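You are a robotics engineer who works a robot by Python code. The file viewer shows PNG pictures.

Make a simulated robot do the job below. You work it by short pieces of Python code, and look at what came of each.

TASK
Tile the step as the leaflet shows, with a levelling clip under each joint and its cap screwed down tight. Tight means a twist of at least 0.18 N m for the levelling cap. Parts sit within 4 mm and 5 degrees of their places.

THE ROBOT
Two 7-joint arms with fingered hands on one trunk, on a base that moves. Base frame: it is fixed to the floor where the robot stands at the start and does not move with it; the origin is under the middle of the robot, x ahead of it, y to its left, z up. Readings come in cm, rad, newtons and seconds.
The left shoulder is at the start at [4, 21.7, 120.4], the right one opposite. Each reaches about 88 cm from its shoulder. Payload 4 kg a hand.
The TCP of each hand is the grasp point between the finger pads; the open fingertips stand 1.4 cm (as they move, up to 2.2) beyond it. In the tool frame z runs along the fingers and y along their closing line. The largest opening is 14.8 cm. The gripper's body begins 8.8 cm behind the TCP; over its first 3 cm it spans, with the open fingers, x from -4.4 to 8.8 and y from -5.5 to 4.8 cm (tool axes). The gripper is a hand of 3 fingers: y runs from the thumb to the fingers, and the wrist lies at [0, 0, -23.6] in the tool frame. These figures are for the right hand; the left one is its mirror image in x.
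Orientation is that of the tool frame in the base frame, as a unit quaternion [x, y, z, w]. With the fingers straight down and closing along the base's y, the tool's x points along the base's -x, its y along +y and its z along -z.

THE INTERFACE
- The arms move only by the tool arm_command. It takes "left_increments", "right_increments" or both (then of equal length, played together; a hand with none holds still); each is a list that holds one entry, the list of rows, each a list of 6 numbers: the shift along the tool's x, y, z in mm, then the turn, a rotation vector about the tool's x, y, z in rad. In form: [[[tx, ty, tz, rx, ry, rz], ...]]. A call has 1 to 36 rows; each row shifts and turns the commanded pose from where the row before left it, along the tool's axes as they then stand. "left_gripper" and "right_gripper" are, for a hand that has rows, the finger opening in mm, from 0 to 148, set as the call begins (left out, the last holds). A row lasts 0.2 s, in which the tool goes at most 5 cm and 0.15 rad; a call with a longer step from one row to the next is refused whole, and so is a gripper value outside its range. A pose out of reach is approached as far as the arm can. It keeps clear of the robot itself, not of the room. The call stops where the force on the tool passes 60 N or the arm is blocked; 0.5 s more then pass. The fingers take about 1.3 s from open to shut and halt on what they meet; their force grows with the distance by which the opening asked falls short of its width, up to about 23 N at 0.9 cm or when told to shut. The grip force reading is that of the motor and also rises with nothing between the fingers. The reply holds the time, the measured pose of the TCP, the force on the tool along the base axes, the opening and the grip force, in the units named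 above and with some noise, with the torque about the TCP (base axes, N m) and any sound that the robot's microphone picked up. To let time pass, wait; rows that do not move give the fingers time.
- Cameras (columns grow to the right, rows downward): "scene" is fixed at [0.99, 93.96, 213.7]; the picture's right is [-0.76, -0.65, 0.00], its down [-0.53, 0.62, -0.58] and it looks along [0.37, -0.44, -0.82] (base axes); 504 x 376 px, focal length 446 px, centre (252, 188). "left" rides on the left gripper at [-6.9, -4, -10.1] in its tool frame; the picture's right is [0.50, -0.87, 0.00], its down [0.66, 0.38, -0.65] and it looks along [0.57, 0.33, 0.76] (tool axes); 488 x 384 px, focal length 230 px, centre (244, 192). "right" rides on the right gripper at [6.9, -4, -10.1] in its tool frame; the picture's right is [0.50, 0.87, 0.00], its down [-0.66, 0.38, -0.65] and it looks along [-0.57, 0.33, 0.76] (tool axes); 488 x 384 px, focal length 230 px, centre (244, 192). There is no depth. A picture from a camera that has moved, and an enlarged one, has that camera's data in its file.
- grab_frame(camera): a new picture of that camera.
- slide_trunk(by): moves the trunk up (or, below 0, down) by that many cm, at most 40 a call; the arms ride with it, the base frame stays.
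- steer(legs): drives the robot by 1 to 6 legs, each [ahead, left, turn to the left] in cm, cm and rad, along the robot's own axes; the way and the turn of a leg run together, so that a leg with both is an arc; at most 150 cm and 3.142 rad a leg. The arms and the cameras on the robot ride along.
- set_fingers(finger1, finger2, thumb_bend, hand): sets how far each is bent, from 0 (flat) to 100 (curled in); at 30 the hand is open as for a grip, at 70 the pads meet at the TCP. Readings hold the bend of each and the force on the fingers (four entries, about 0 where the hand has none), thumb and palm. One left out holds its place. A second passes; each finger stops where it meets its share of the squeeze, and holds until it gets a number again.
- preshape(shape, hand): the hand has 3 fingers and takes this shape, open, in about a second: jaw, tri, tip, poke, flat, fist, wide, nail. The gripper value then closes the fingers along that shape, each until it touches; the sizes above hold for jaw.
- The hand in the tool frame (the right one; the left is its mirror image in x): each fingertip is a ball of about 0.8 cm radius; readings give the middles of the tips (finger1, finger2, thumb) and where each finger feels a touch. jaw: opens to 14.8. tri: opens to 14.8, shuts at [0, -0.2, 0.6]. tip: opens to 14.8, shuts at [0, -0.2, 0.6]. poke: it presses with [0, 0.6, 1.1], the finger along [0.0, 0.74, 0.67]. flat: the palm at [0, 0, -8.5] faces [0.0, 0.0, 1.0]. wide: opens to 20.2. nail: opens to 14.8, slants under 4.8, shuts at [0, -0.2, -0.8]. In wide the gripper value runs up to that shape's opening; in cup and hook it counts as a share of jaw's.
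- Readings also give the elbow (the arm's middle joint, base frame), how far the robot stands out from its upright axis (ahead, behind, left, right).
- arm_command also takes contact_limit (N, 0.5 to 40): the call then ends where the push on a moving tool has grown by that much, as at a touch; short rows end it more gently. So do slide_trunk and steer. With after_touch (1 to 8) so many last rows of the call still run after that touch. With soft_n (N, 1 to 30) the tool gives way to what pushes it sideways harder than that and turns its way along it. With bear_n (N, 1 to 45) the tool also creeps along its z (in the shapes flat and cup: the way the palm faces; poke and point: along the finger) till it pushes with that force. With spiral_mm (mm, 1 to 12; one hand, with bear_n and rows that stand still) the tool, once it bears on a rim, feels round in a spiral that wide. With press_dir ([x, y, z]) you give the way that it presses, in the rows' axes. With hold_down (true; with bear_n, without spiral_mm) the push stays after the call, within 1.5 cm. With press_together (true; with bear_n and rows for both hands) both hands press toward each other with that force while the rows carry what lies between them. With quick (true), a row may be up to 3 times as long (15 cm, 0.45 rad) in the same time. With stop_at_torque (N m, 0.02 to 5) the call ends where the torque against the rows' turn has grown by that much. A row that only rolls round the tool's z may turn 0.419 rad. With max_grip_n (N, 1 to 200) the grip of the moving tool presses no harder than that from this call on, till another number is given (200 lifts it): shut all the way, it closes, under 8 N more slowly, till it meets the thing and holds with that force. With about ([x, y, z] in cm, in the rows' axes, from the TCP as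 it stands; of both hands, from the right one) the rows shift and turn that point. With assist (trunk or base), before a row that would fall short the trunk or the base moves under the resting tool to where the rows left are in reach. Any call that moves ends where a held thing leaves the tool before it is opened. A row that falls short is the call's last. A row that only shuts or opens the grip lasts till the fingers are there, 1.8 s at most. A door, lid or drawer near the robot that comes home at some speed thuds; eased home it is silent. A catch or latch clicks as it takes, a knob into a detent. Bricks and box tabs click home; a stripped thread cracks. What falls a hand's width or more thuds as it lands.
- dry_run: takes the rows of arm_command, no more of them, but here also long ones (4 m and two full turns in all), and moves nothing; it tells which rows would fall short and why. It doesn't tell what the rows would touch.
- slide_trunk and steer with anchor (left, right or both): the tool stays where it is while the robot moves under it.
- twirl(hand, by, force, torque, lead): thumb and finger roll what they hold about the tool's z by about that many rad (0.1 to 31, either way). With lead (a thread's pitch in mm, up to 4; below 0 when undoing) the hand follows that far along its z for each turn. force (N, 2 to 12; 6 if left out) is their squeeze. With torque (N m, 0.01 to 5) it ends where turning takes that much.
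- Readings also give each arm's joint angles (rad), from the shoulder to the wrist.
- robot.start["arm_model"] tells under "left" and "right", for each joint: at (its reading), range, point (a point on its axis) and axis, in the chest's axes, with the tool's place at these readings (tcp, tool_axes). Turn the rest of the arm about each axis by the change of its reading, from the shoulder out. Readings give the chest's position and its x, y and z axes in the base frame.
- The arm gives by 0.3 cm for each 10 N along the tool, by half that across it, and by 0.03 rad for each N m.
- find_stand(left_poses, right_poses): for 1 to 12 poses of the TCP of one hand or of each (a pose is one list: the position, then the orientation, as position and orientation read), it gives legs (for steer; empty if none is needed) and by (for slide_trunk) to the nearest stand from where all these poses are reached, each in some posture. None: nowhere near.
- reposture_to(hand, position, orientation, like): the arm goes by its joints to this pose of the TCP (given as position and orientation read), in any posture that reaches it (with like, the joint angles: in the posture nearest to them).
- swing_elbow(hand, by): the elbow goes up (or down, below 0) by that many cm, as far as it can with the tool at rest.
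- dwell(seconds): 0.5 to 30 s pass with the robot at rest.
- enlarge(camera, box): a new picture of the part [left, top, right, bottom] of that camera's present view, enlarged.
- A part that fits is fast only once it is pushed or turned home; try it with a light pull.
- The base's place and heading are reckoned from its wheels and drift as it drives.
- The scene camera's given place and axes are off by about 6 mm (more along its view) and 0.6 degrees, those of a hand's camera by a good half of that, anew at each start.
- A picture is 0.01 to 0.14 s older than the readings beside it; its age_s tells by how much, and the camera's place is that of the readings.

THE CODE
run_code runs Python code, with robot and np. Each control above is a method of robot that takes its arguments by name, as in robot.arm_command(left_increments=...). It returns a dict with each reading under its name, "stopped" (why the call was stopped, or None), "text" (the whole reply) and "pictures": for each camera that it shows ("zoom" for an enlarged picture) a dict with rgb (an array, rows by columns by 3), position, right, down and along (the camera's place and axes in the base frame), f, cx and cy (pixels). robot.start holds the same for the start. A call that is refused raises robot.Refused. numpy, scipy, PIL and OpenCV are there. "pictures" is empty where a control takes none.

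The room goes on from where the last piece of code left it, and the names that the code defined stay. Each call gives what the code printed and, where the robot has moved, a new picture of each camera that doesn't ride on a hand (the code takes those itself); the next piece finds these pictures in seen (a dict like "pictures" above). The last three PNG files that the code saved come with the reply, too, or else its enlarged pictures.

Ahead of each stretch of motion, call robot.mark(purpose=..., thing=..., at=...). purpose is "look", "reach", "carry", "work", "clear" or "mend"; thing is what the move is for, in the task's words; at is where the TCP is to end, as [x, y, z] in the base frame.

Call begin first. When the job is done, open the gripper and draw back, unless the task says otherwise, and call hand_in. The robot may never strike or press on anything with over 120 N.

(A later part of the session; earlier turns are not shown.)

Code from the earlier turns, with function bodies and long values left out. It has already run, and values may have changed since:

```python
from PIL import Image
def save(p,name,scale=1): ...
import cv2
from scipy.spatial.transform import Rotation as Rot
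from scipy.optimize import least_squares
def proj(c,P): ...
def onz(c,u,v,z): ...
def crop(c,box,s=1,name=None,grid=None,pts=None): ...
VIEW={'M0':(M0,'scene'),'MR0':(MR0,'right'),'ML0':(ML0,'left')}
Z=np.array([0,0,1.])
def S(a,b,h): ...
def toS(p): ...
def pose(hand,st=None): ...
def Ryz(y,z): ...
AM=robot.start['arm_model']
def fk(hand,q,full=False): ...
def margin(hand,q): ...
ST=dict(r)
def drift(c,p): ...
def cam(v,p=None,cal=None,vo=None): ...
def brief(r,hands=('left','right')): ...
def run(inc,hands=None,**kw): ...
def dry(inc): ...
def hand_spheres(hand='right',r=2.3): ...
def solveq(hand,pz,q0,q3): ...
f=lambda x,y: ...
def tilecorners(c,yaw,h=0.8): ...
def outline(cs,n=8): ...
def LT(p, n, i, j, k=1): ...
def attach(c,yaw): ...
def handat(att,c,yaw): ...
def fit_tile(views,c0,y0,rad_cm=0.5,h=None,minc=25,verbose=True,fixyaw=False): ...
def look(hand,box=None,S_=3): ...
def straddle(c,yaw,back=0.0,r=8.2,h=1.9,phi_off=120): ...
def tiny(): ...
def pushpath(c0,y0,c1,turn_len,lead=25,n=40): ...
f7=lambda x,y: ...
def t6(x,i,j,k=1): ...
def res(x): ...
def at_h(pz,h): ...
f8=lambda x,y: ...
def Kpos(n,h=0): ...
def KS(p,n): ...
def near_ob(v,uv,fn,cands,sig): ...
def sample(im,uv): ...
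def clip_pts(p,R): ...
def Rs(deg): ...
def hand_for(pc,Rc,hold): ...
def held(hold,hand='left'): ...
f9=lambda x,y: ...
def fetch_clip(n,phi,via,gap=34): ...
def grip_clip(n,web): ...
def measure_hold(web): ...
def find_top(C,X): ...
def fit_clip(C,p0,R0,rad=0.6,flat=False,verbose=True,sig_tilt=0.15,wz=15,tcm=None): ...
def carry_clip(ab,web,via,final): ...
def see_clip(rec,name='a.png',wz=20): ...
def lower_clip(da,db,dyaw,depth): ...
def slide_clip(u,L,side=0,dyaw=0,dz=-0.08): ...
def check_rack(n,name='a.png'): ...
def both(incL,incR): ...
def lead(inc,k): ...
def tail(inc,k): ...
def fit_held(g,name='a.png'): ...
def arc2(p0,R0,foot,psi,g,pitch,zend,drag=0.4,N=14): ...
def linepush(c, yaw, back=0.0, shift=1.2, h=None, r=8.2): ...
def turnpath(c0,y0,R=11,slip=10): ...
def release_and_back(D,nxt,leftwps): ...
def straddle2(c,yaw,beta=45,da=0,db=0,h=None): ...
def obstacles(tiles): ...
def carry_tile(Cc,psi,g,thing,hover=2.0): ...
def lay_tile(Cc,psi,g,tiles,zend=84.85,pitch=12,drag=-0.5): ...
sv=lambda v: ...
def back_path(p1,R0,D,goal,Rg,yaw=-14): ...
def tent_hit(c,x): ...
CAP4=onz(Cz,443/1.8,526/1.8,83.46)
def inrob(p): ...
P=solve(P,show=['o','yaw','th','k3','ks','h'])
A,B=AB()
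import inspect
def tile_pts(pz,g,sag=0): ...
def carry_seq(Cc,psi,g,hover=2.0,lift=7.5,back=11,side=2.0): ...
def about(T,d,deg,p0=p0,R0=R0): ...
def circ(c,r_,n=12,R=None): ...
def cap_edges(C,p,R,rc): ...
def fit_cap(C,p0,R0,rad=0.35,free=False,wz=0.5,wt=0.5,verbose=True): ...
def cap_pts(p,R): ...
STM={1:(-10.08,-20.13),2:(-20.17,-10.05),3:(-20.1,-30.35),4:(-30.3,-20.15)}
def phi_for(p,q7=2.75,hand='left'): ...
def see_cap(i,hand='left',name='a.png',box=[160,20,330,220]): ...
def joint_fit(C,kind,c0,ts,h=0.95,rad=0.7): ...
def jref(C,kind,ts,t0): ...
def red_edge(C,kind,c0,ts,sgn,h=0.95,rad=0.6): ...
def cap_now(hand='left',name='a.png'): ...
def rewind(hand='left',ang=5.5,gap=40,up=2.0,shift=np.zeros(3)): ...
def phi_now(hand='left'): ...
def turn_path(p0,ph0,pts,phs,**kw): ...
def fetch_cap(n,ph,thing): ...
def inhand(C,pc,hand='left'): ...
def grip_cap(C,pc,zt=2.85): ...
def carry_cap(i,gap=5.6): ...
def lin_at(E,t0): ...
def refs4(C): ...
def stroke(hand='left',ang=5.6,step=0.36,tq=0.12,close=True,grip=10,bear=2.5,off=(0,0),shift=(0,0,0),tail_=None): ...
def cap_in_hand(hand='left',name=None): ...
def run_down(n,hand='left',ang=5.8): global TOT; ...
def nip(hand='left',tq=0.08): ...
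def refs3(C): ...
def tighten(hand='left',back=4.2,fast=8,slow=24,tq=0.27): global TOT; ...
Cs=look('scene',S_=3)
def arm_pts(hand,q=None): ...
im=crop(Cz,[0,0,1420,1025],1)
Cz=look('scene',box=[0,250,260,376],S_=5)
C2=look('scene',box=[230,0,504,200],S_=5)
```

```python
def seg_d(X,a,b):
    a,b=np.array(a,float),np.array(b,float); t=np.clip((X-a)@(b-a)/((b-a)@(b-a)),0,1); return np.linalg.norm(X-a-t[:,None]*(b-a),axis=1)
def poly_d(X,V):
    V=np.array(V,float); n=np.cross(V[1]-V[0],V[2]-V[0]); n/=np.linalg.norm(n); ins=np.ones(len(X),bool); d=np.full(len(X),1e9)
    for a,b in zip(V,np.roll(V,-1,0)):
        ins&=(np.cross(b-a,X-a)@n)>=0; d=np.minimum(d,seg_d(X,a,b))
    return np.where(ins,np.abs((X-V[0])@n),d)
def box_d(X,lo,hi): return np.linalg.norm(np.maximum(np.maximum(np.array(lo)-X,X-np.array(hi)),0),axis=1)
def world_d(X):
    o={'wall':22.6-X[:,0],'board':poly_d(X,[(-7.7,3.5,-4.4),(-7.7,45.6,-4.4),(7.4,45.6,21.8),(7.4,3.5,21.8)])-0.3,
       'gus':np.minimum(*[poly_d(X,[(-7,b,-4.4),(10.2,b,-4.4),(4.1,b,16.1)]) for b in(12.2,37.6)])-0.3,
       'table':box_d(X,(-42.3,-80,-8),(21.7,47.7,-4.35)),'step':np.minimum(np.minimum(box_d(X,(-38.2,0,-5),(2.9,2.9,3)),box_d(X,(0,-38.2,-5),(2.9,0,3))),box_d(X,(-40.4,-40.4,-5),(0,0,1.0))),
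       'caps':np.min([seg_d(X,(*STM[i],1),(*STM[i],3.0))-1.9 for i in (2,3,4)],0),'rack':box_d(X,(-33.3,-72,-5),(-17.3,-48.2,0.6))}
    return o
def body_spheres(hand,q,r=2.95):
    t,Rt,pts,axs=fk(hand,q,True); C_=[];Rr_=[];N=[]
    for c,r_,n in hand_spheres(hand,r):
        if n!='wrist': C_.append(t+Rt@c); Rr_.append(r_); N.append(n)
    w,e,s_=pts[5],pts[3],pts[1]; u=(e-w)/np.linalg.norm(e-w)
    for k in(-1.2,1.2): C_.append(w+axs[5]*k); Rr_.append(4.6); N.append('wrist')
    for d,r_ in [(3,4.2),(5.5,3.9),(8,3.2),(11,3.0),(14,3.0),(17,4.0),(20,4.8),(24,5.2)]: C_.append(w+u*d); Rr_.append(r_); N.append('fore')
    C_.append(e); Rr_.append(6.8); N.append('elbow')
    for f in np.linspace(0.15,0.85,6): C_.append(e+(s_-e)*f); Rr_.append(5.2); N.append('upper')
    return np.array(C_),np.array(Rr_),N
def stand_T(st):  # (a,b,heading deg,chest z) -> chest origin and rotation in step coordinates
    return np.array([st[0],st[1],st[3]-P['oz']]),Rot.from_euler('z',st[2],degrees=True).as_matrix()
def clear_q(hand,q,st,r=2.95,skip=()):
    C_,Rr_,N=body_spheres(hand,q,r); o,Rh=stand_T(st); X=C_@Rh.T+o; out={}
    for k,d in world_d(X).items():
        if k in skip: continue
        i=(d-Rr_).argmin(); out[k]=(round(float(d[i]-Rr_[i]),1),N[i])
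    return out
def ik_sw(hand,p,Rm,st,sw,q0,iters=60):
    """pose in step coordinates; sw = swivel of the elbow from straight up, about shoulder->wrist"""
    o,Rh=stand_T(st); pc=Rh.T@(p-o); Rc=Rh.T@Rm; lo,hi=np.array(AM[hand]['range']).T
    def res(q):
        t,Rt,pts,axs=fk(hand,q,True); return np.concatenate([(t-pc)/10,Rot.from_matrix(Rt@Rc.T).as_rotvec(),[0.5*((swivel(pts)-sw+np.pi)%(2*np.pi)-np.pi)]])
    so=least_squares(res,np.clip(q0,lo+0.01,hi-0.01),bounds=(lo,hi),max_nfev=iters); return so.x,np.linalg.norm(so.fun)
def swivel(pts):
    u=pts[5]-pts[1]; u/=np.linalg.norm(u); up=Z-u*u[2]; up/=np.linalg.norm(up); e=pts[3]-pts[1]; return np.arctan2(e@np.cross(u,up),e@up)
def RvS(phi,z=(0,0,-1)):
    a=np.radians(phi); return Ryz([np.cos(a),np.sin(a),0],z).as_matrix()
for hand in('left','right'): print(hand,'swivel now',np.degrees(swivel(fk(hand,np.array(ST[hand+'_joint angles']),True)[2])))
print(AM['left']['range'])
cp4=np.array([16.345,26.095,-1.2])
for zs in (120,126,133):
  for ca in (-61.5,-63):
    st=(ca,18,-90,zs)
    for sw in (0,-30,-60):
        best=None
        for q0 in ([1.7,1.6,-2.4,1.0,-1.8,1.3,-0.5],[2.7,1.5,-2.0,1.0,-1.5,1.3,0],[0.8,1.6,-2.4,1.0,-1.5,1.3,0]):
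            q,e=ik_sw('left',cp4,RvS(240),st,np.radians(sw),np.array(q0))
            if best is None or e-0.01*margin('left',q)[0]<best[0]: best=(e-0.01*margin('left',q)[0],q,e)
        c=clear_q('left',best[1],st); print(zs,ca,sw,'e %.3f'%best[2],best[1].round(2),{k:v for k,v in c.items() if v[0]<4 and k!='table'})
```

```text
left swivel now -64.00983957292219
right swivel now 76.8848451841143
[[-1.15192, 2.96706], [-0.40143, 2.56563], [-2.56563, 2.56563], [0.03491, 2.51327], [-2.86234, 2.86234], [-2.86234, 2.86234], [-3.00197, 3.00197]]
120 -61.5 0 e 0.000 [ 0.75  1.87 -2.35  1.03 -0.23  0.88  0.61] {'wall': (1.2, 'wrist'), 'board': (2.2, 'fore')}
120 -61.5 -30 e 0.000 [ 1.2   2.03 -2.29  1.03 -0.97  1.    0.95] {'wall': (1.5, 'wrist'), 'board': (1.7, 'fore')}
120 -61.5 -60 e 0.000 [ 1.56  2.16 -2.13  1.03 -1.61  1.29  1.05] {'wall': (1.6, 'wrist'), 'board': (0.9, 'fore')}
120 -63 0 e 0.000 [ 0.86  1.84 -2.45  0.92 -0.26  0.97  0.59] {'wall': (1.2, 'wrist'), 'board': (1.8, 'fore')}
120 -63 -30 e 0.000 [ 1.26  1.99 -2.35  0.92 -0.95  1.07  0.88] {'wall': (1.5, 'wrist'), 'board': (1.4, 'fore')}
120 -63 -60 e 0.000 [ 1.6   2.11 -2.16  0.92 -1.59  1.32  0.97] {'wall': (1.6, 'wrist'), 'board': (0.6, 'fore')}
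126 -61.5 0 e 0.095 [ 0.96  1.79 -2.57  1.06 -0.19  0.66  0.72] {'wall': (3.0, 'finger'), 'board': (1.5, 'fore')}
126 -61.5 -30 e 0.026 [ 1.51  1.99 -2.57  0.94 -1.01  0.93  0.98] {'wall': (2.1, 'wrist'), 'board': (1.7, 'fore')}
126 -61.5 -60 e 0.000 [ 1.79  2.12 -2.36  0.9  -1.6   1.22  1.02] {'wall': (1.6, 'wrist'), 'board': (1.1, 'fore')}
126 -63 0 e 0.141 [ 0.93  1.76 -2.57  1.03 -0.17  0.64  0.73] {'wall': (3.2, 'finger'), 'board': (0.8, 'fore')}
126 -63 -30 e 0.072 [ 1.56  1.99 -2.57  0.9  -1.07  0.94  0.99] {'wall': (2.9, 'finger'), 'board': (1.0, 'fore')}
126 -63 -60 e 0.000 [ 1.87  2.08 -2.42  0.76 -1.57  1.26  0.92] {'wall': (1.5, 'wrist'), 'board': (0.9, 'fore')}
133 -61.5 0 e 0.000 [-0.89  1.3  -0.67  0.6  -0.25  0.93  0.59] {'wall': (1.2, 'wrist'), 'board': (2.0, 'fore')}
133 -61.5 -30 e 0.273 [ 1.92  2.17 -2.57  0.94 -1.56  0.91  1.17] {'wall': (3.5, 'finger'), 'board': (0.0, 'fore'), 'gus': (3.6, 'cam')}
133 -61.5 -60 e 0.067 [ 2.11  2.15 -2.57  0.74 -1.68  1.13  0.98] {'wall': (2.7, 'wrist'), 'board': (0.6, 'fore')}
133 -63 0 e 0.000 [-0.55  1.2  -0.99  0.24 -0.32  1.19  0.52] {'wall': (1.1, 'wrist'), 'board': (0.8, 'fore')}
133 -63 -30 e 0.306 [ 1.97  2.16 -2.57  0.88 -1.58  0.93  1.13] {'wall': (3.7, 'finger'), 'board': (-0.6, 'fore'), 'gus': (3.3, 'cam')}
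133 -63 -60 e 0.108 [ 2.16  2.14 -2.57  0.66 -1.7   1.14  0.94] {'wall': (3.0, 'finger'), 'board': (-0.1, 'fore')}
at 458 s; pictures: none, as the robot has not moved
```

```python
def Rdir(az,pitch,roll):
    az,pitch=np.radians([az,pitch]); z=np.array([np.cos(az)*np.cos(pitch),np.sin(az)*np.cos(pitch),-np.sin(pitch)])
    return (Ryz([0,0,1.],z)*Rot.from_rotvec([0,0,np.radians(roll)])).as_matrix()   # roll 0: tool y up (thumb below)
import time; t0=time.time()
cpg=np.array([16.345,26.095,-1.9])
# hand alone
def clear_hand(hand,p,Rm,r=2.95,skip=()):
    hs=[h for h in hand_spheres(hand,r) if h[2]!='wrist']+[(np.array([0,0,-23.6]),5.2,'wrist')]
    X=np.array([p+Rm@c for c,_,_ in hs]); Rr_=np.array([h[1] for h in hs]); out={}
    for k,d in world_d(X).items():
        if k in skip: continue
        i=(d-Rr_).argmin(); out[k]=(round(float(d[i]-Rr_[i]),1),hs[i][2])
    return out
for pitch in (30,40,50,60):
    for az in (80,88,95):
        for roll in (180,180+30,180-30,60,300):
            Rm=Rdir(az,pitch,roll); c=clear_hand('right',cpg-Rm[:,2]*0.55,Rm); m=min(v[0] for k,v in c.items() if k!='table')
            if m>1.5: print(pitch,az,roll,{k:v for k,v in c.items() if v[0]<5})
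print(time.time()-t0)
```

```text
0.0787668228149414
at 458 s; pictures: none, as the robot has not moved
```

```python
for pitch in (25,35,45,60):
    for az in (84,90):
        for roll in (180,60,300,0,120,240):
            Rm=Rdir(az,pitch,roll); c=clear_hand('right',cpg-Rm[:,2]*0.55,Rm)
            print(pitch,az,roll,{k:v for k,v in c.items() if v[0]<4})
```

```text
25 84 180 {'wall': (-2.0, 'cam'), 'gus': (2.7, 'body'), 'table': (0.3, 'finger')}
25 84 60 {'wall': (1.0, 'finger'), 'gus': (2.7, 'body'), 'table': (0.3, 'finger')}
25 84 300 {'wall': (1.0, 'finger'), 'gus': (2.5, 'cam'), 'table': (-1.9, 'cam')}
25 84 0 {'wall': (0.7, 'finger'), 'gus': (0.2, 'cam'), 'table': (-1.1, 'finger')}
25 84 120 {'wall': (0.7, 'finger'), 'gus': (3.2, 'body'), 'table': (-1.1, 'finger')}
25 84 240 {'wall': (-1.6, 'cam'), 'gus': (3.2, 'body'), 'table': (-1.1, 'finger')}
25 90 180 {'wall': (-2.9, 'cam'), 'gus': (3.3, 'body'), 'table': (0.3, 'finger')}
25 90 60 {'wall': (0.4, 'finger'), 'gus': (3.3, 'body'), 'table': (0.3, 'finger')}
25 90 300 {'wall': (0.4, 'finger'), 'gus': (3.3, 'body'), 'table': (-1.9, 'cam')}
25 90 0 {'wall': (0.4, 'finger'), 'gus': (-0.4, 'cam'), 'table': (-1.1, 'finger')}
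25 90 120 {'wall': (0.4, 'finger'), 'table': (-1.1, 'finger')}
25 90 240 {'wall': (-2.9, 'cam'), 'table': (-1.1, 'finger')}
35 84 180 {'wall': (-2.2, 'cam'), 'gus': (3.6, 'body'), 'table': (0.4, 'finger')}
35 84 60 {'wall': (1.0, 'finger'), 'gus': (3.6, 'body'), 'table': (0.4, 'finger')}
35 84 300 {'wall': (1.0, 'finger'), 'gus': (2.9, 'cam'), 'table': (0.2, 'cam')}
35 84 0 {'wall': (0.6, 'finger'), 'gus': (0.8, 'cam'), 'table': (-0.8, 'finger')}
35 84 120 {'wall': (0.6, 'finger'), 'table': (-0.8, 'finger')}
35 84 240 {'wall': (-1.7, 'cam'), 'table': (-0.8, 'finger')}
35 90 180 {'wall': (-2.9, 'cam'), 'table': (0.4, 'finger')}
35 90 60 {'wall': (0.4, 'finger'), 'table': (0.4, 'finger')}
35 90 300 {'wall': (0.4, 'finger'), 'table': (0.2, 'cam')}
35 90 0 {'wall': (0.4, 'finger'), 'gus': (0.0, 'cam'), 'table': (-0.8, 'finger')}
35 90 120 {'wall': (0.4, 'finger'), 'table': (-0.8, 'finger')}
35 90 240 {'wall': (-2.9, 'cam'), 'table': (-0.8, 'finger')}
45 84 180 {'wall': (-2.4, 'cam'), 'table': (0.6, 'finger')}
45 84 60 {'wall': (1.0, 'finger'), 'table': (0.6, 'finger')}
45 84 300 {'wall': (1.0, 'finger'), 'gus': (3.6, 'cam'), 'table': (0.6, 'finger')}
45 84 0 {'wall': (0.5, 'finger'), 'gus': (1.5, 'cam'), 'table': (-0.5, 'finger')}
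45 84 120 {'wall': (0.5, 'finger'), 'table': (-0.5, 'finger')}
45 84 240 {'wall': (-1.7, 'cam'), 'table': (-0.5, 'finger')}
45 90 180 {'wall': (-2.9, 'cam'), 'table': (0.6, 'finger')}
45 90 60 {'wall': (0.4, 'finger'), 'table': (0.6, 'finger')}
45 90 300 {'wall': (0.4, 'finger'), 'table': (0.6, 'finger')}
45 90 0 {'wall': (0.4, 'finger'), 'gus': (0.9, 'cam'), 'table': (-0.5, 'finger')}
45 90 120 {'wall': (0.4, 'finger'), 'table': (-0.5, 'finger')}
45 90 240 {'wall': (-2.9, 'cam'), 'table': (-0.5, 'finger')}
60 84 180 {'wall': (-2.7, 'cam'), 'board': (2.7, 'wrist'), 'table': (0.9, 'finger')}
60 84 60 {'wall': (0.9, 'finger'), 'board': (2.7, 'wrist'), 'table': (0.9, 'finger')}
60 84 300 {'wall': (0.9, 'finger'), 'board': (2.7, 'wrist'), 'table': (0.9, 'finger')}
60 84 0 {'wall': (0.4, 'finger'), 'board': (2.7, 'wrist'), 'gus': (3.3, 'cam'), 'table': (0.2, 'finger')}
60 84 120 {'wall': (0.4, 'finger'), 'board': (2.7, 'wrist'), 'table': (0.2, 'finger')}
60 84 240 {'wall': (-1.9, 'cam'), 'board': (2.7, 'wrist'), 'table': (0.2, 'finger')}
60 90 180 {'wall': (-2.9, 'cam'), 'board': (3.9, 'wrist'), 'table': (0.9, 'finger')}
60 90 60 {'wall': (0.4, 'finger'), 'board': (3.9, 'wrist'), 'table': (0.9, 'finger')}
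60 90 300 {'wall': (0.4, 'finger'), 'board': (3.9, 'wrist'), 'table': (0.9, 'finger')}
60 90 0 {'wall': (0.4, 'finger'), 'board': (3.9, 'wrist'), 'gus': (2.7, 'cam'), 'table': (0.2, 'finger')}
60 90 120 {'wall': (0.4, 'finger'), 'board': (3.9, 'wrist'), 'table': (0.2, 'finger')}
60 90 240 {'wall': (-2.9, 'cam'), 'board': (3.9, 'wrist'), 'table': (0.2, 'finger')}
at 458 s; pictures: none, as the robot has not moved
```

```python
Cr=look('right',S_=2); Cl=look('left',S_=2)
def floorgrid(C,name,z=0):
    im=np.ascontiguousarray(C['rgb']).copy(); H,W=im.shape[:2]
    for a in range(-220,1,20):
        for b in range(-160,161,20):
            X=S(a,b,0); X[2]=z
            if (X-C['position'])@C['along']<5: continue
            u=proj(C,X)
            if 0<u[0]<W and 0<u[1]<H:
                cv2.circle(im,tuple(u.astype(int)),2,(255,0,0),-1)
                if a%40==0 and b%40==0: cv2.putText(im,f'{a},{b}',tuple(u.astype(int)+3),0,0.35,(255,255,0),1)
    Image.fromarray(im).save(name)
floorgrid(Cr,'a.png'); floorgrid(Cl,'b.png'); floorgrid(look('scene',S_=2),'c.png')
```

```text
at 458 s; pictures: a.png, b.png, c.png
```

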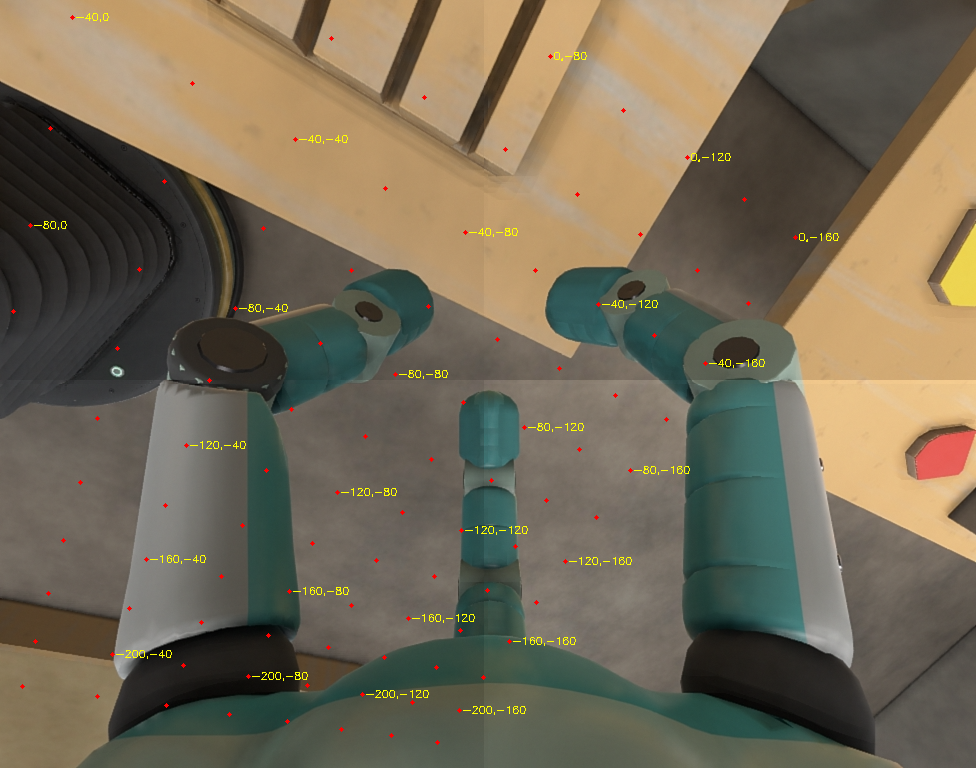

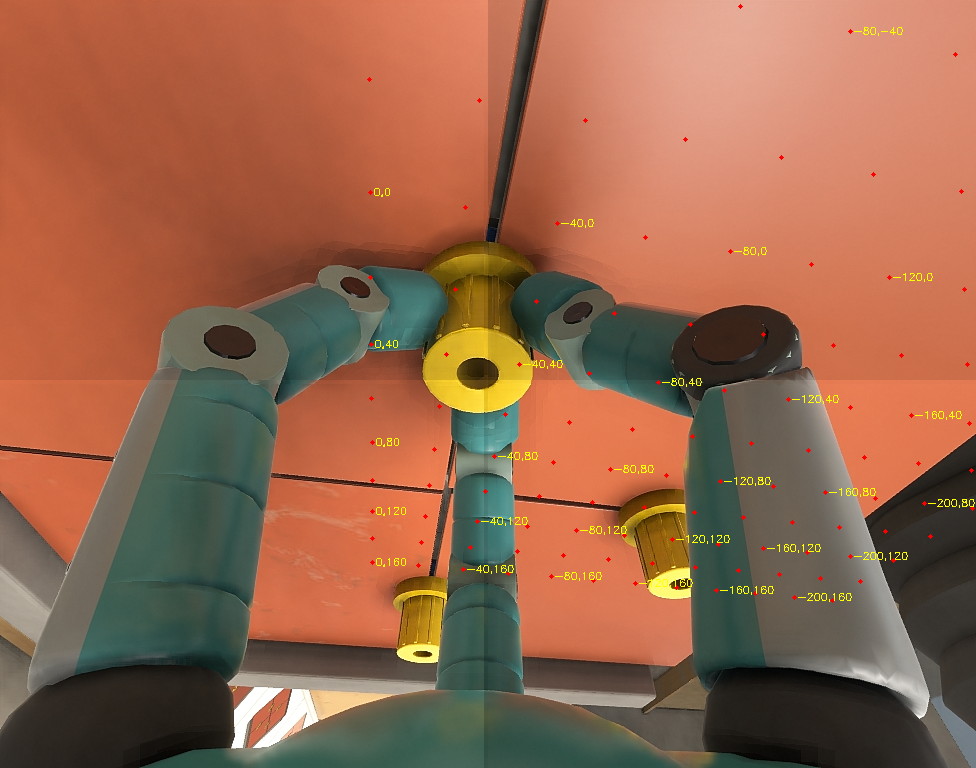

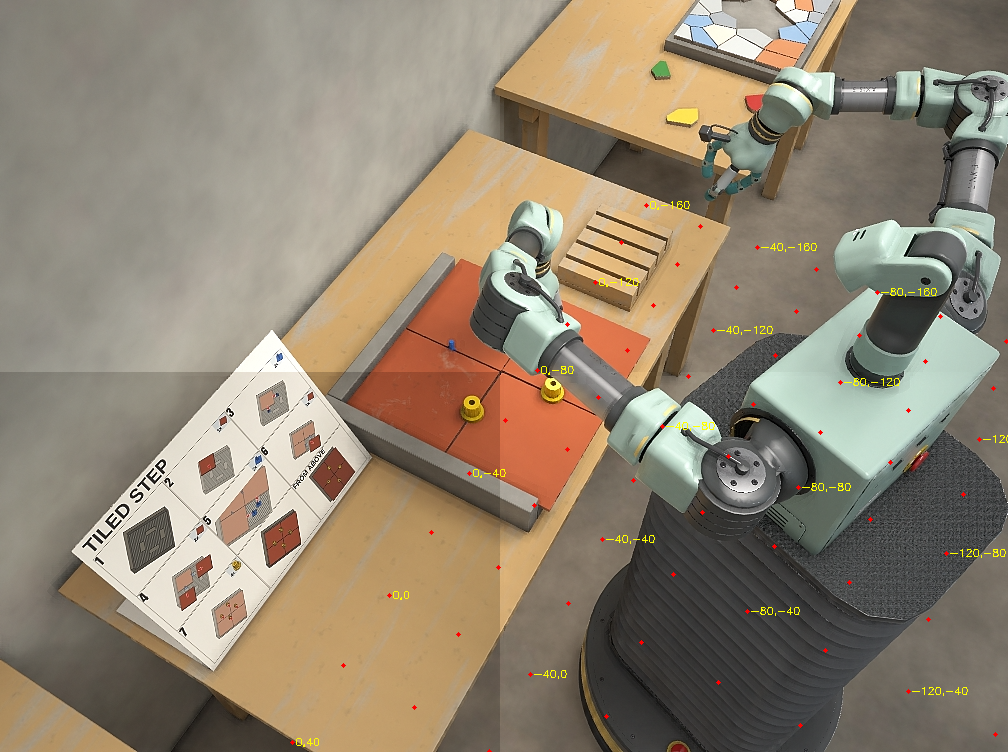

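```python
for u,v in [(545,942),(513,932),(570,905)]: print('front right leg',toS(onz(C2,u,v,0)).round(1))
for u,v in [(610,552),(580,540),(622,538)]: print('back left leg',toS(onz(Cz,u,v,0)).round(1))
ims=[]
for v in ['ML0','ML1','ML2','ML3','ML4','ML5','ML6','ML7','ML8','ML9','MR0','MR1']:
    C=cam(v); im=np.ascontiguousarray(C['rgb']).astype(np.uint8).copy(); H,W=im.shape[:2]; k=0
    for t in np.arange(0,6.28,0.1):
        X=S(-62+27.6*np.cos(t),18+27.6*np.sin(t),0); X[2]=0
        if (X-C['position'])@C['along']<5: continue
        u=proj(C,X)
        if 0<u[0]<W and 0<u[1]<H: cv2.circle(im,tuple(u.astype(int)),max(2,W//200),(255,0,0),-1); k+=1
    print(v,k,toS(C['position']).round(0),im.shape)
    if k>15: ims.append(cv2.resize(im,(610,480)))
while len(ims)%2: ims.append(ims[0]*0)
if ims: Image.fromarray(np.vstack([np.hstack(ims[i:i+2]) for i in range(0,min(len(ims),6),2)])).save('a.png')
tiny()
```

```text
front right leg [-37.2 -98.3 -84.4]
front right leg [-33.3 -97.8 -84.4]
front right leg [ -37.8 -104.9  -84.4]
back left leg [ 12.8  41.6 -84.4]
back left leg [ 15.9  42.1 -84.4]
back left leg [ 12.6  40.  -84.4]
ML0 63 [-40. -12.  40.] (1536, 1952, 3)
ML1 63 [-29.  -3.  40.] (800, 1952, 3)
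ML2 63 [-26. -14.  32.] (1040, 1952, 3)
ML3 63 [-26. -35.  12.] (1152, 1464, 3)
ML4 34 [-13. -14.  11.] (1024, 1952, 3)
ML5 63 [-18.  31.  13.] (960, 1480, 3)
ML6 63 [ -3. -23.  14.] (1150, 1550, 3)
ML7 24 [-19.  18.   8.] (920, 1240, 3)
ML8 9 [  5. -18.  21.] (1152, 1464, 3)
ML9 24 [-12.  17.   8.] (920, 1240, 3)
MR0 37 [-54. -39.  36.] (1536, 1952, 3)
MR1 24 [-47. -28.  36.] (1536, 1952, 3)
at 458 s; pictures: a.png, t.png
```

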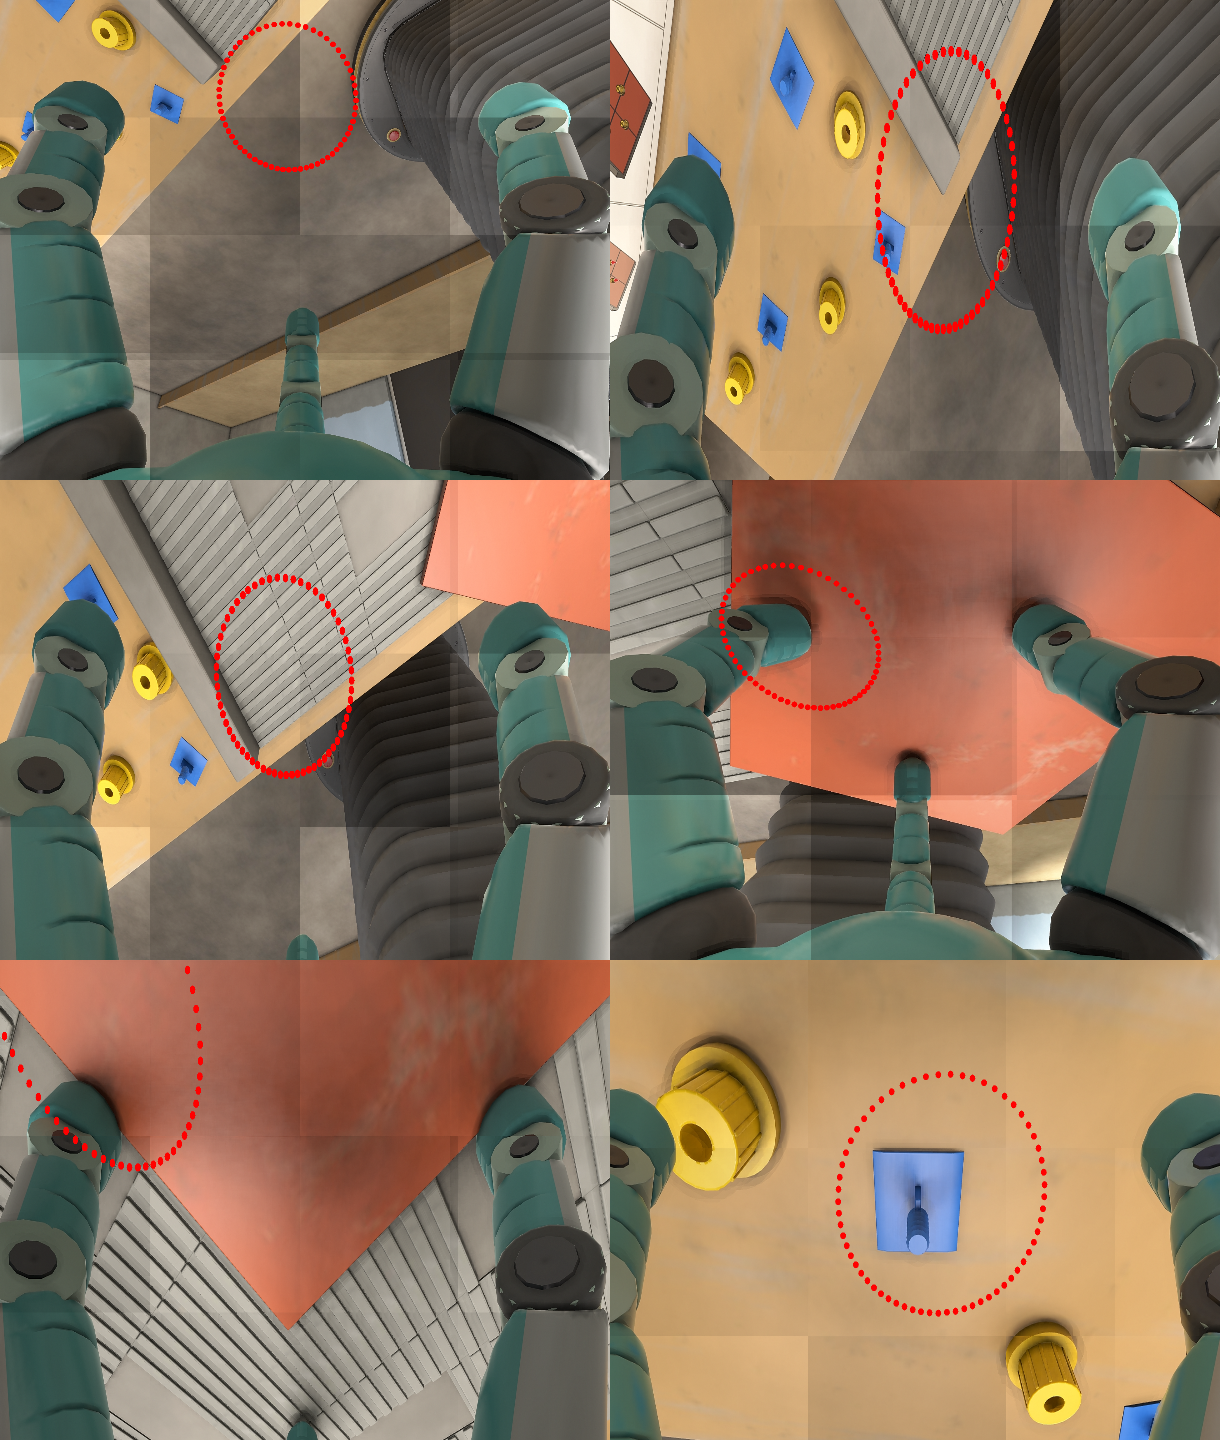

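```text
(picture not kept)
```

```python
def body_outline(z,x0=-20.5,x1=22,hw=17.5,rc=7,n=6):
    x,y,th=ST['robot x, y, heading']; R2=Rot.from_euler('z',th); out=[]
    for cx,cy,a0 in[(x1-rc,hw-rc,0),(x0+rc,hw-rc,90),(x0+rc,-hw+rc,180),(x1-rc,-hw+rc,270)]:
        for t in np.radians(a0+np.linspace(0,90,n)): out.append(np.array([x,y,z])+R2.apply([cx+rc*np.cos(t),cy+rc*np.sin(t),0]))
    return np.array(out)
Cz=look('scene',box=[280,150,504,376],S_=5); im=crop(Cz,[0,0,1120,1130],1,grid=100)
for z,col in((107,(255,0,0)),(78,(0,255,0)),(28,(0,255,255))):
    cv2.polylines(im,[proj(Cz,body_outline(z)).astype(np.int32)],True,col,1)
x,y,th=ST['robot x, y, heading']
cv2.polylines(im,[proj(Cz,np.array(circ(np.array([x,y,15.]),27.6,60))).astype(np.int32)],True,(255,0,255),1)
Image.fromarray(im).save('a.png')
C=cam('ML0'); im=np.ascontiguousarray(C['rgb']).astype(np.uint8).copy()
ST0=dict(ST); ST['robot x, y, heading']=[0,0,0]
for z,col in((107,(255,0,0)),(78,(0,255,0)),(50,(255,255,0)),(28,(0,255,255))):
    o=body_outline(z); o=o[(o-C['position'])@C['along']>3]
    for u in proj(C,o): cv2.circle(im,tuple(np.clip(u,-9000,9000).astype(int)),4,col,-1)
ST['robot x, y, heading']=ST0['robot x, y, heading']
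Image.fromarray(im[:1000,950:]).save('b.png'); tiny()
```

```text
at 458 s; pictures: a.png, b.png, t.png
```

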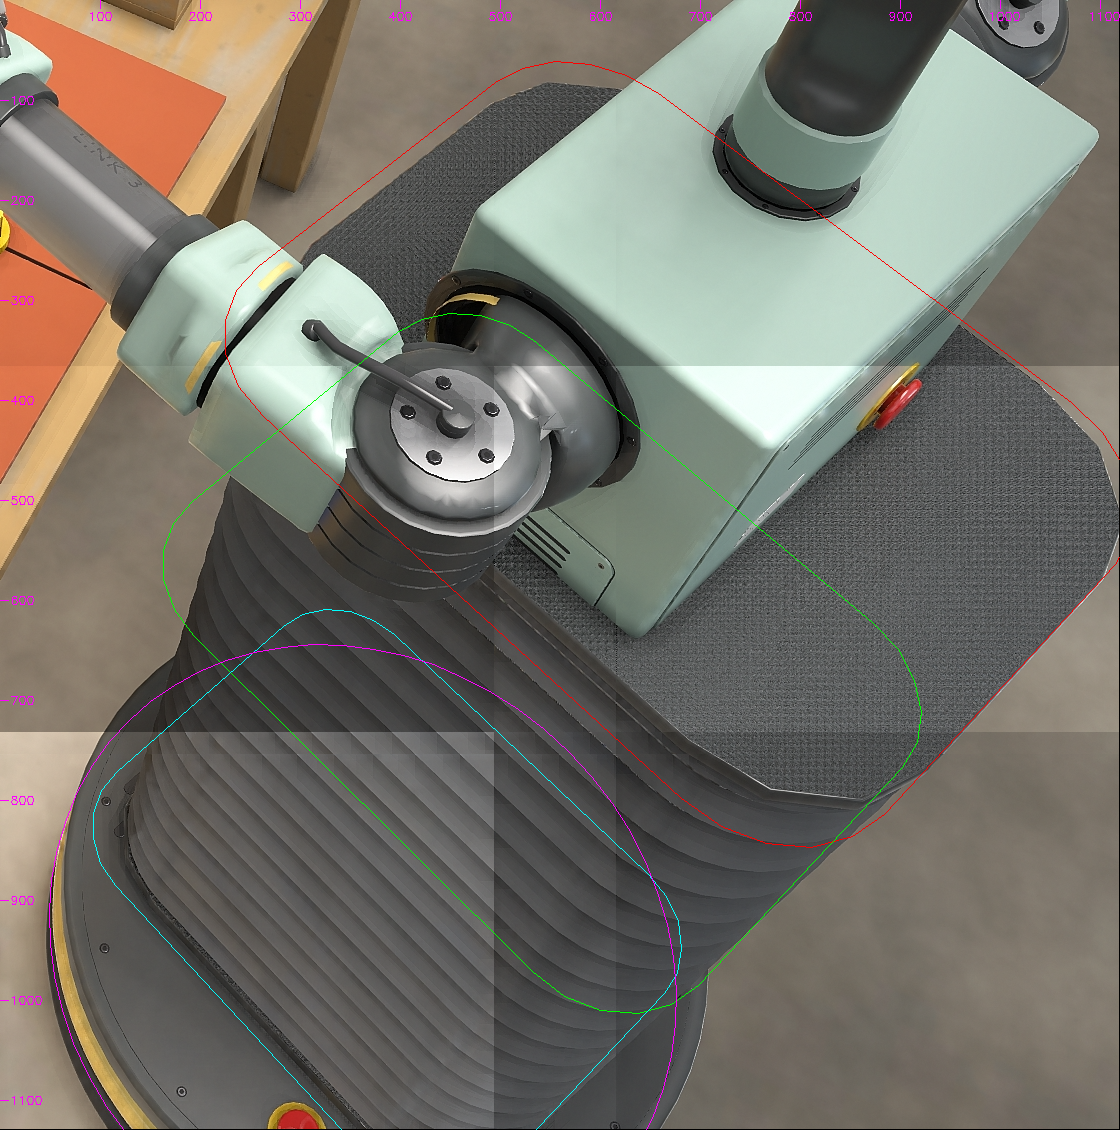

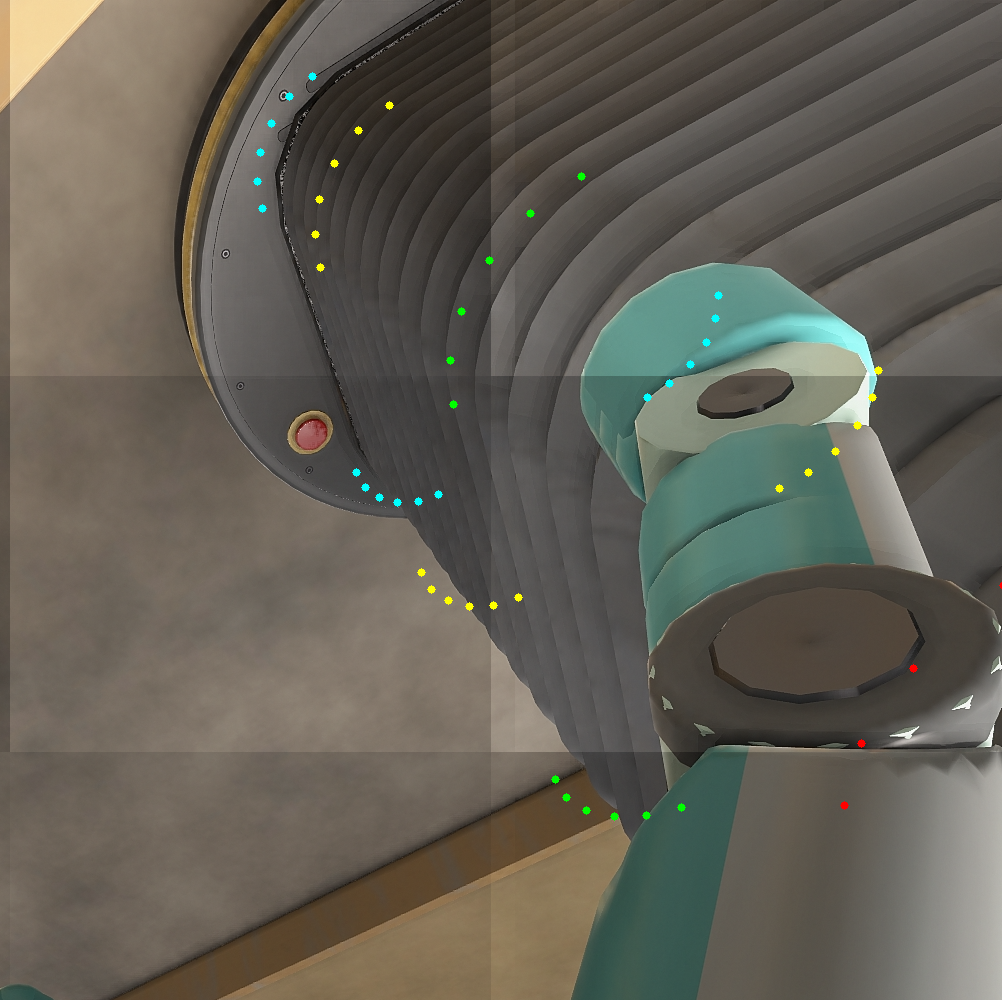

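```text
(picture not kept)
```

```python
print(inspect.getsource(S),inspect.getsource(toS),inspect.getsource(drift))
def stand_now():
    x,y,th=ST['robot x, y, heading']; s_=toS(np.array([x,y,0])); return np.array([s_[0],s_[1],th-P['yaw']])
def arc_leg(s0,s1):
    th=s1[2]-s0[2]; d=Rot.from_euler('z',-s0[2]).apply([s1[0]-s0[0],s1[1]-s0[1],0])[:2]
    M=np.eye(2) if abs(th)<1e-6 else np.array([[np.sin(th),-(1-np.cos(th))],[1-np.cos(th),np.sin(th)]])/th
    v=np.linalg.solve(M,d); return [float(v[0]),float(v[1]),float(th)]
def arc_at(s0,leg,f):
    th=leg[2]*f; M=np.eye(2) if abs(th)<1e-6 else np.array([[np.sin(th),-(1-np.cos(th))],[1-np.cos(th),np.sin(th)]])/th
    d=Rot.from_euler('z',s0[2]).apply([*(M@np.array(leg[:2])*f),0]); return np.array([s0[0]+d[0],s0[1]+d[1],s0[2]+th])
s0=stand_now(); s1=np.array([-65,16.5,-np.pi/2]); leg=arc_leg(s0,s1); print(s0,leg)
ol=np.array([[cx+7*np.cos(t),cy+7*np.sin(t)] for cx,cy,a0 in[(14,9.5,0),(-13.5,9.5,90),(-13.5,-9.5,180),(14,-9.5,270)] for t in np.radians(a0+np.linspace(0,90,6))])
for f in np.linspace(0,1,11):
    s_=arc_at(s0,leg,f); R2=Rot.from_euler('z',s_[2]).as_matrix()[:2,:2]; o=ol@R2.T+s_[:2]
    print(s_.round(2),'gap to table %.1f'%(-42.3-o[:,0].max()),'leg %.1f'%(np.hypot(s_[0]+38,s_[1]-36.5)-27.6),'left hand',(s_[:2]+R2@[30,44]).round(0),'right elbow',(s_[:2]+R2@[21,-54]).round(0))
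```

```text
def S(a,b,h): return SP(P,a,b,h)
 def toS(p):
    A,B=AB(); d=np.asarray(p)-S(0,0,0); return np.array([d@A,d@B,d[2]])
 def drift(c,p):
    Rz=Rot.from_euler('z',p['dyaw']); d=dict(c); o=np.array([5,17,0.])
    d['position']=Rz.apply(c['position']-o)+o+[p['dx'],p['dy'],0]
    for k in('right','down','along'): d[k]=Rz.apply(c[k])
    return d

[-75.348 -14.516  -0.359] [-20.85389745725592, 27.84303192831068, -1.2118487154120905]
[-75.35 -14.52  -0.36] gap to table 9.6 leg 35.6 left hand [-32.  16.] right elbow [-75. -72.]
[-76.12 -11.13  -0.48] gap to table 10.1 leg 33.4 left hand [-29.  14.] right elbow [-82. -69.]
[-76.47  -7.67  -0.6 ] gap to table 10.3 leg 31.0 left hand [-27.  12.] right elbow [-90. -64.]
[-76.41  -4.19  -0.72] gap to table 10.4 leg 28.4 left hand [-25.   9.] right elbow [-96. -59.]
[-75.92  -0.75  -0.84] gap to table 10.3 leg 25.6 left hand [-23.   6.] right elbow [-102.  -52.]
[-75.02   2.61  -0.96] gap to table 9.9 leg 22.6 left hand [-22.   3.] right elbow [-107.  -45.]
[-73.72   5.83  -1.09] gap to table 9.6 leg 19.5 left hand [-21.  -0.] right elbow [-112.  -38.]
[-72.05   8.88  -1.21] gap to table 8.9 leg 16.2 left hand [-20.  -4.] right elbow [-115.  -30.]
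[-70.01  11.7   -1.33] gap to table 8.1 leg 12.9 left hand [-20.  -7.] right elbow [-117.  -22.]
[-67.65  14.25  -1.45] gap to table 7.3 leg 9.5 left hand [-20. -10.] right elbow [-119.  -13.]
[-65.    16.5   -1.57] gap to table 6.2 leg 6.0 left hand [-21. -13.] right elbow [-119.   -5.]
at 458 s; pictures: none, as the robot has not moved
```

```python
P_old=dict(P); Cs_old=look('scene',box=[0,0,84,62],S_=1)
Ms=np.stack([A,B,Z],1)
SCN=dict(position=toS(Cs_old['position']),right=Ms.T@Cs_old['right'],down=Ms.T@Cs_old['down'],along=Ms.T@Cs_old['along'])
pl,Rl=pose('left'); f0=phi_now(); ph=160; top=pl.copy(); top[2]=P['oz']+12; tp=S(-31.9,16.1,13.5)
inc=lead(turn_path(pl,f0,[top,(top+tp)/2+Z*0.7,tp],[f0+0.15*(ph-f0),f0+0.57*(ph-f0),ph],v=4.0,w=0.148,ease=2.5,blend=0.45),2); dry(inc)
robot.mark(purpose='clear',thing='third levelling cap',at=(tp+Z*12.8).round(1).tolist())
r=run(inc,left_gripper=42)
r=robot.slide_trunk(by=min(12.8,ST['trunk travel left (down, up)'][1]-0.2)); ST.update(r); brief(r); print(ST['chest position'],ST['trunk travel left (down, up)'],ST['stands out'])
Cs=look('scene',box=[170,110,340,260],S_=6); save(Cs,'b.png')
for c_ in [(-30.25,-10.03),(-10,-30.25),(-30.3,-30.3)]: fit_tile([Cs],c_,0,rad_cm=0.3)
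Cl=look('left',S_=2); save(Cl,'a.png'); tiny()
```

```text
19 rows: every row is in reach
t 463.7 stopped: None | 
left S [-31.72  16.01  13.5 ] F [-0.4, -0.6, -1.3] M [0.01, -0.02, 0.03] gap 4.29 grip 0.1 ff [0.0, 0.1, 0.1, 0.0, 0.0, 0.1] q [2.19, 1.6, -2.13, 2.22, -2.2, 1.99, -0.02]
   left joints allow a turn about the tool's z of [2.967, -2.967]
t 466.0 stopped: None | 
left S [-31.6   16.04  26.28] F [-0.5, 0.1, 0.5] M [0.01, -0.03, 0.01] gap 4.29 grip 0.0 ff [0.1, 0.1, 0.0, 0.1, 0.1, 0.0] q [2.26, 1.6, -2.2, 2.22, -2.2, 2.0, -0.02]
right S [-39.7  -66.84  29.71] F [0.1, 0.6, -0.5] M [0.0, 0.04, -0.03] gap 3.78 grip 0.1 ff [0.0, 0.0, 0.1, 0.0, 0.1, 0.1] q [2.09, 1.12, -2.16, 1.86, -1.87, 1.27, -1.58]
[5.2, 17.39, 133.02] [-50.2, 0.4] [57.0, 27.6, 65.0, 61.1]
tile [-30.271 -10.033] yaw -0.33 {0: (2, 0.0), 1: (24, 0.0), 3: (1, 0.063)} mad 0.001
tile [-10.03  -30.163] yaw -0.05 {0: (2, -0.162), 2: (24, -0.0), 3: (24, -0.001)} mad 0.001
tile [-30.266 -30.215] yaw -0.93 {1: (24, 0.001), 2: (24, -0.001), 3: (1, 0.089)} mad 0.008
at 466 s; pictures: scene, b.png, a.png, t.png
```

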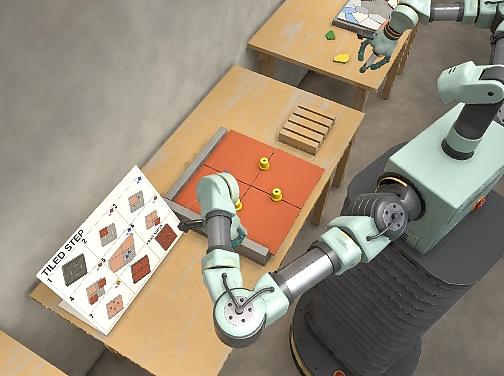

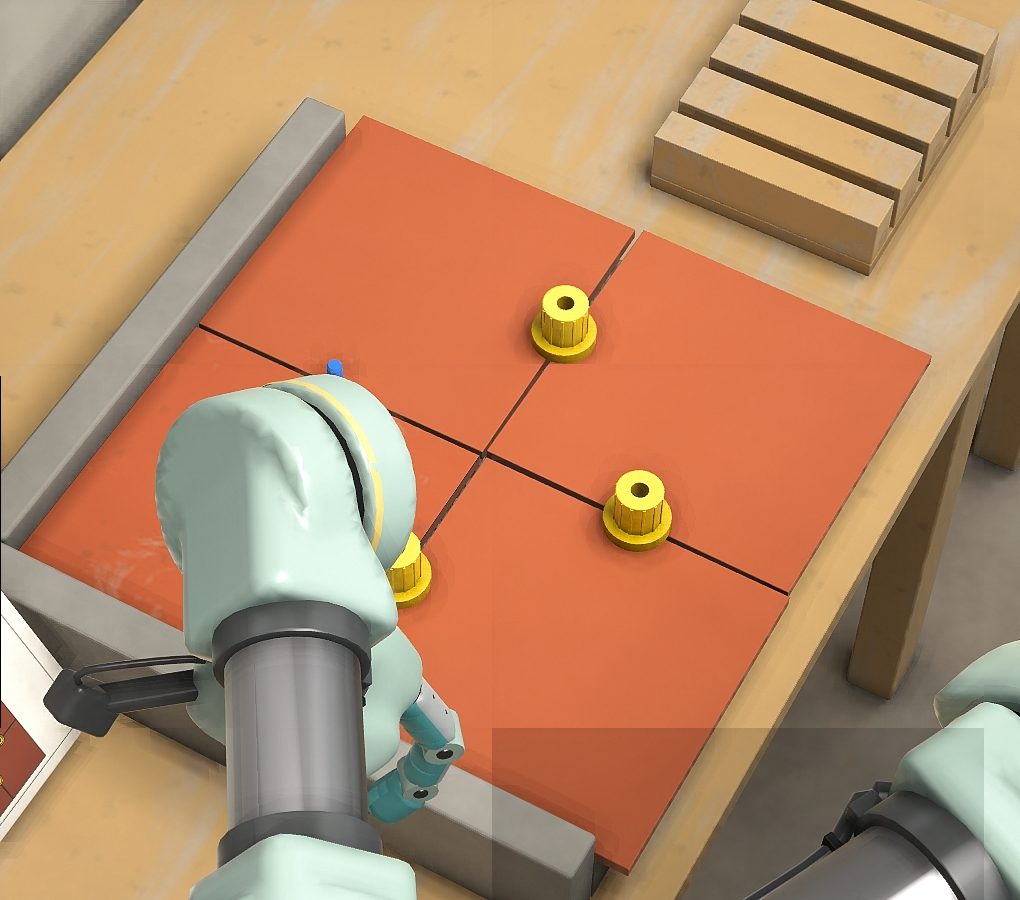

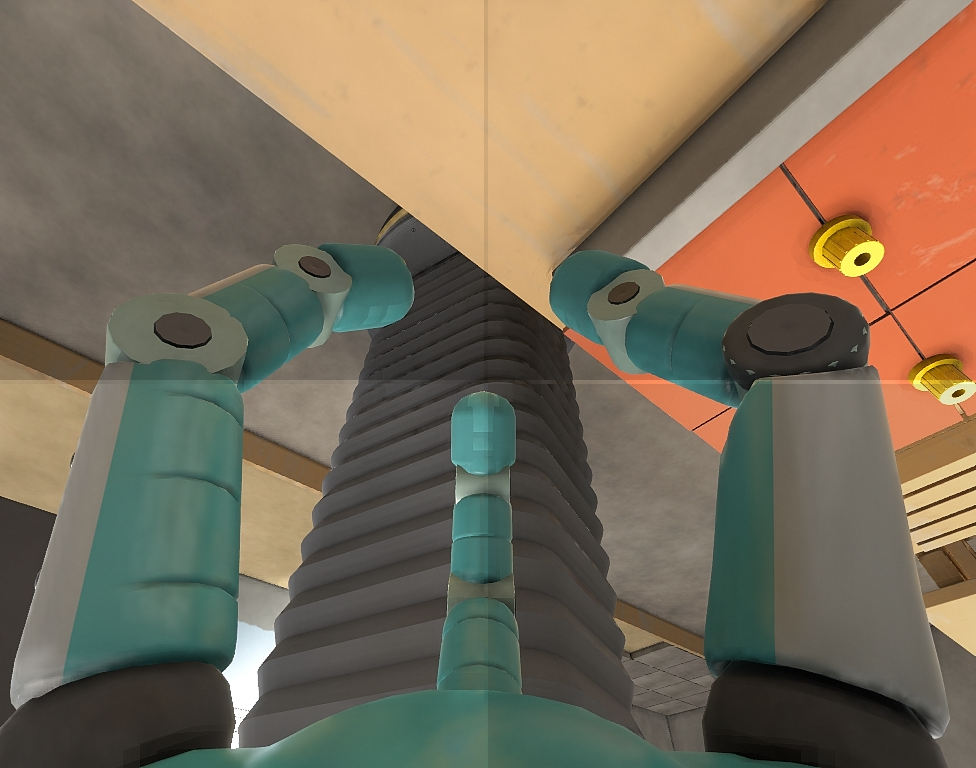

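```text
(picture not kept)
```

```python
s0=stand_now(); leg=arc_leg(s0,s1); print(leg)
robot.mark(purpose='reach',thing='fourth levelling cap, behind the leaflet stand',at=S(16.3,26.1,-1.3).round(1).tolist())
r=robot.steer(legs=[leg]); ST.update(r); brief(r); print(stand_now(),ST['stands out'])
Cl=look('left',S_=3); Cs=look('scene',S_=3)
pts=[S(*STM[i],4.35) for i in(2,3,4)]+[S(*STM[1],3.1)]+[S(a,b,0.95) for a in(0,-20.15,-40.25) for b in(0,-20.1,-40.2)]+[S(-38.17,b,3.03) for b in(0,2.92)]+[S(-42.3,b,-4.4) for b in range(-40,48,8)]
pts=[p for p in pts if (p-Cl['position'])@Cl['along']>2]
crop(Cl,[0,0,1464,1152],0.8,'a.png',pts=[proj(Cl,p) for p in pts],grid=100)
t,Rt,jp,axs=arm_pts('left'); crop(Cs,[0,0,1512,1128],0.8,'b.png',pts=[proj(Cs,p) for p in list(jp)+[t]]); tiny()
```

```text
[-20.85389745725592, 27.84303192831068, -1.2118487154120905]
t 469.8 stopped: None | 
left S [-20.99 -13.56  26.23] F [0.8, 0.9, -0.5] M [0.03, -0.01, 0.04] gap 4.29 grip 0.1 ff [0.0, 0.0, 0.0, 0.0, 0.0, 0.0] q [2.26, 1.6, -2.2, 2.22, -2.2, 2.0, -0.03]
right S [-101.46  -34.57   29.88] F [-0.5, 0.4, -1.1] M [0.0, 0.01, -0.01] gap 3.78 grip 0.2 ff [0.0, 0.0, 0.1, 0.1, 0.0, 0.0] q [2.09, 1.12, -2.16, 1.86, -1.87, 1.27, -1.58]
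   cut short leg 1
[-65.042  17.29   -1.569] [56.9, 27.6, 65.1, 61.1]
at 470 s; pictures: scene, a.png, b.png, t.png
```

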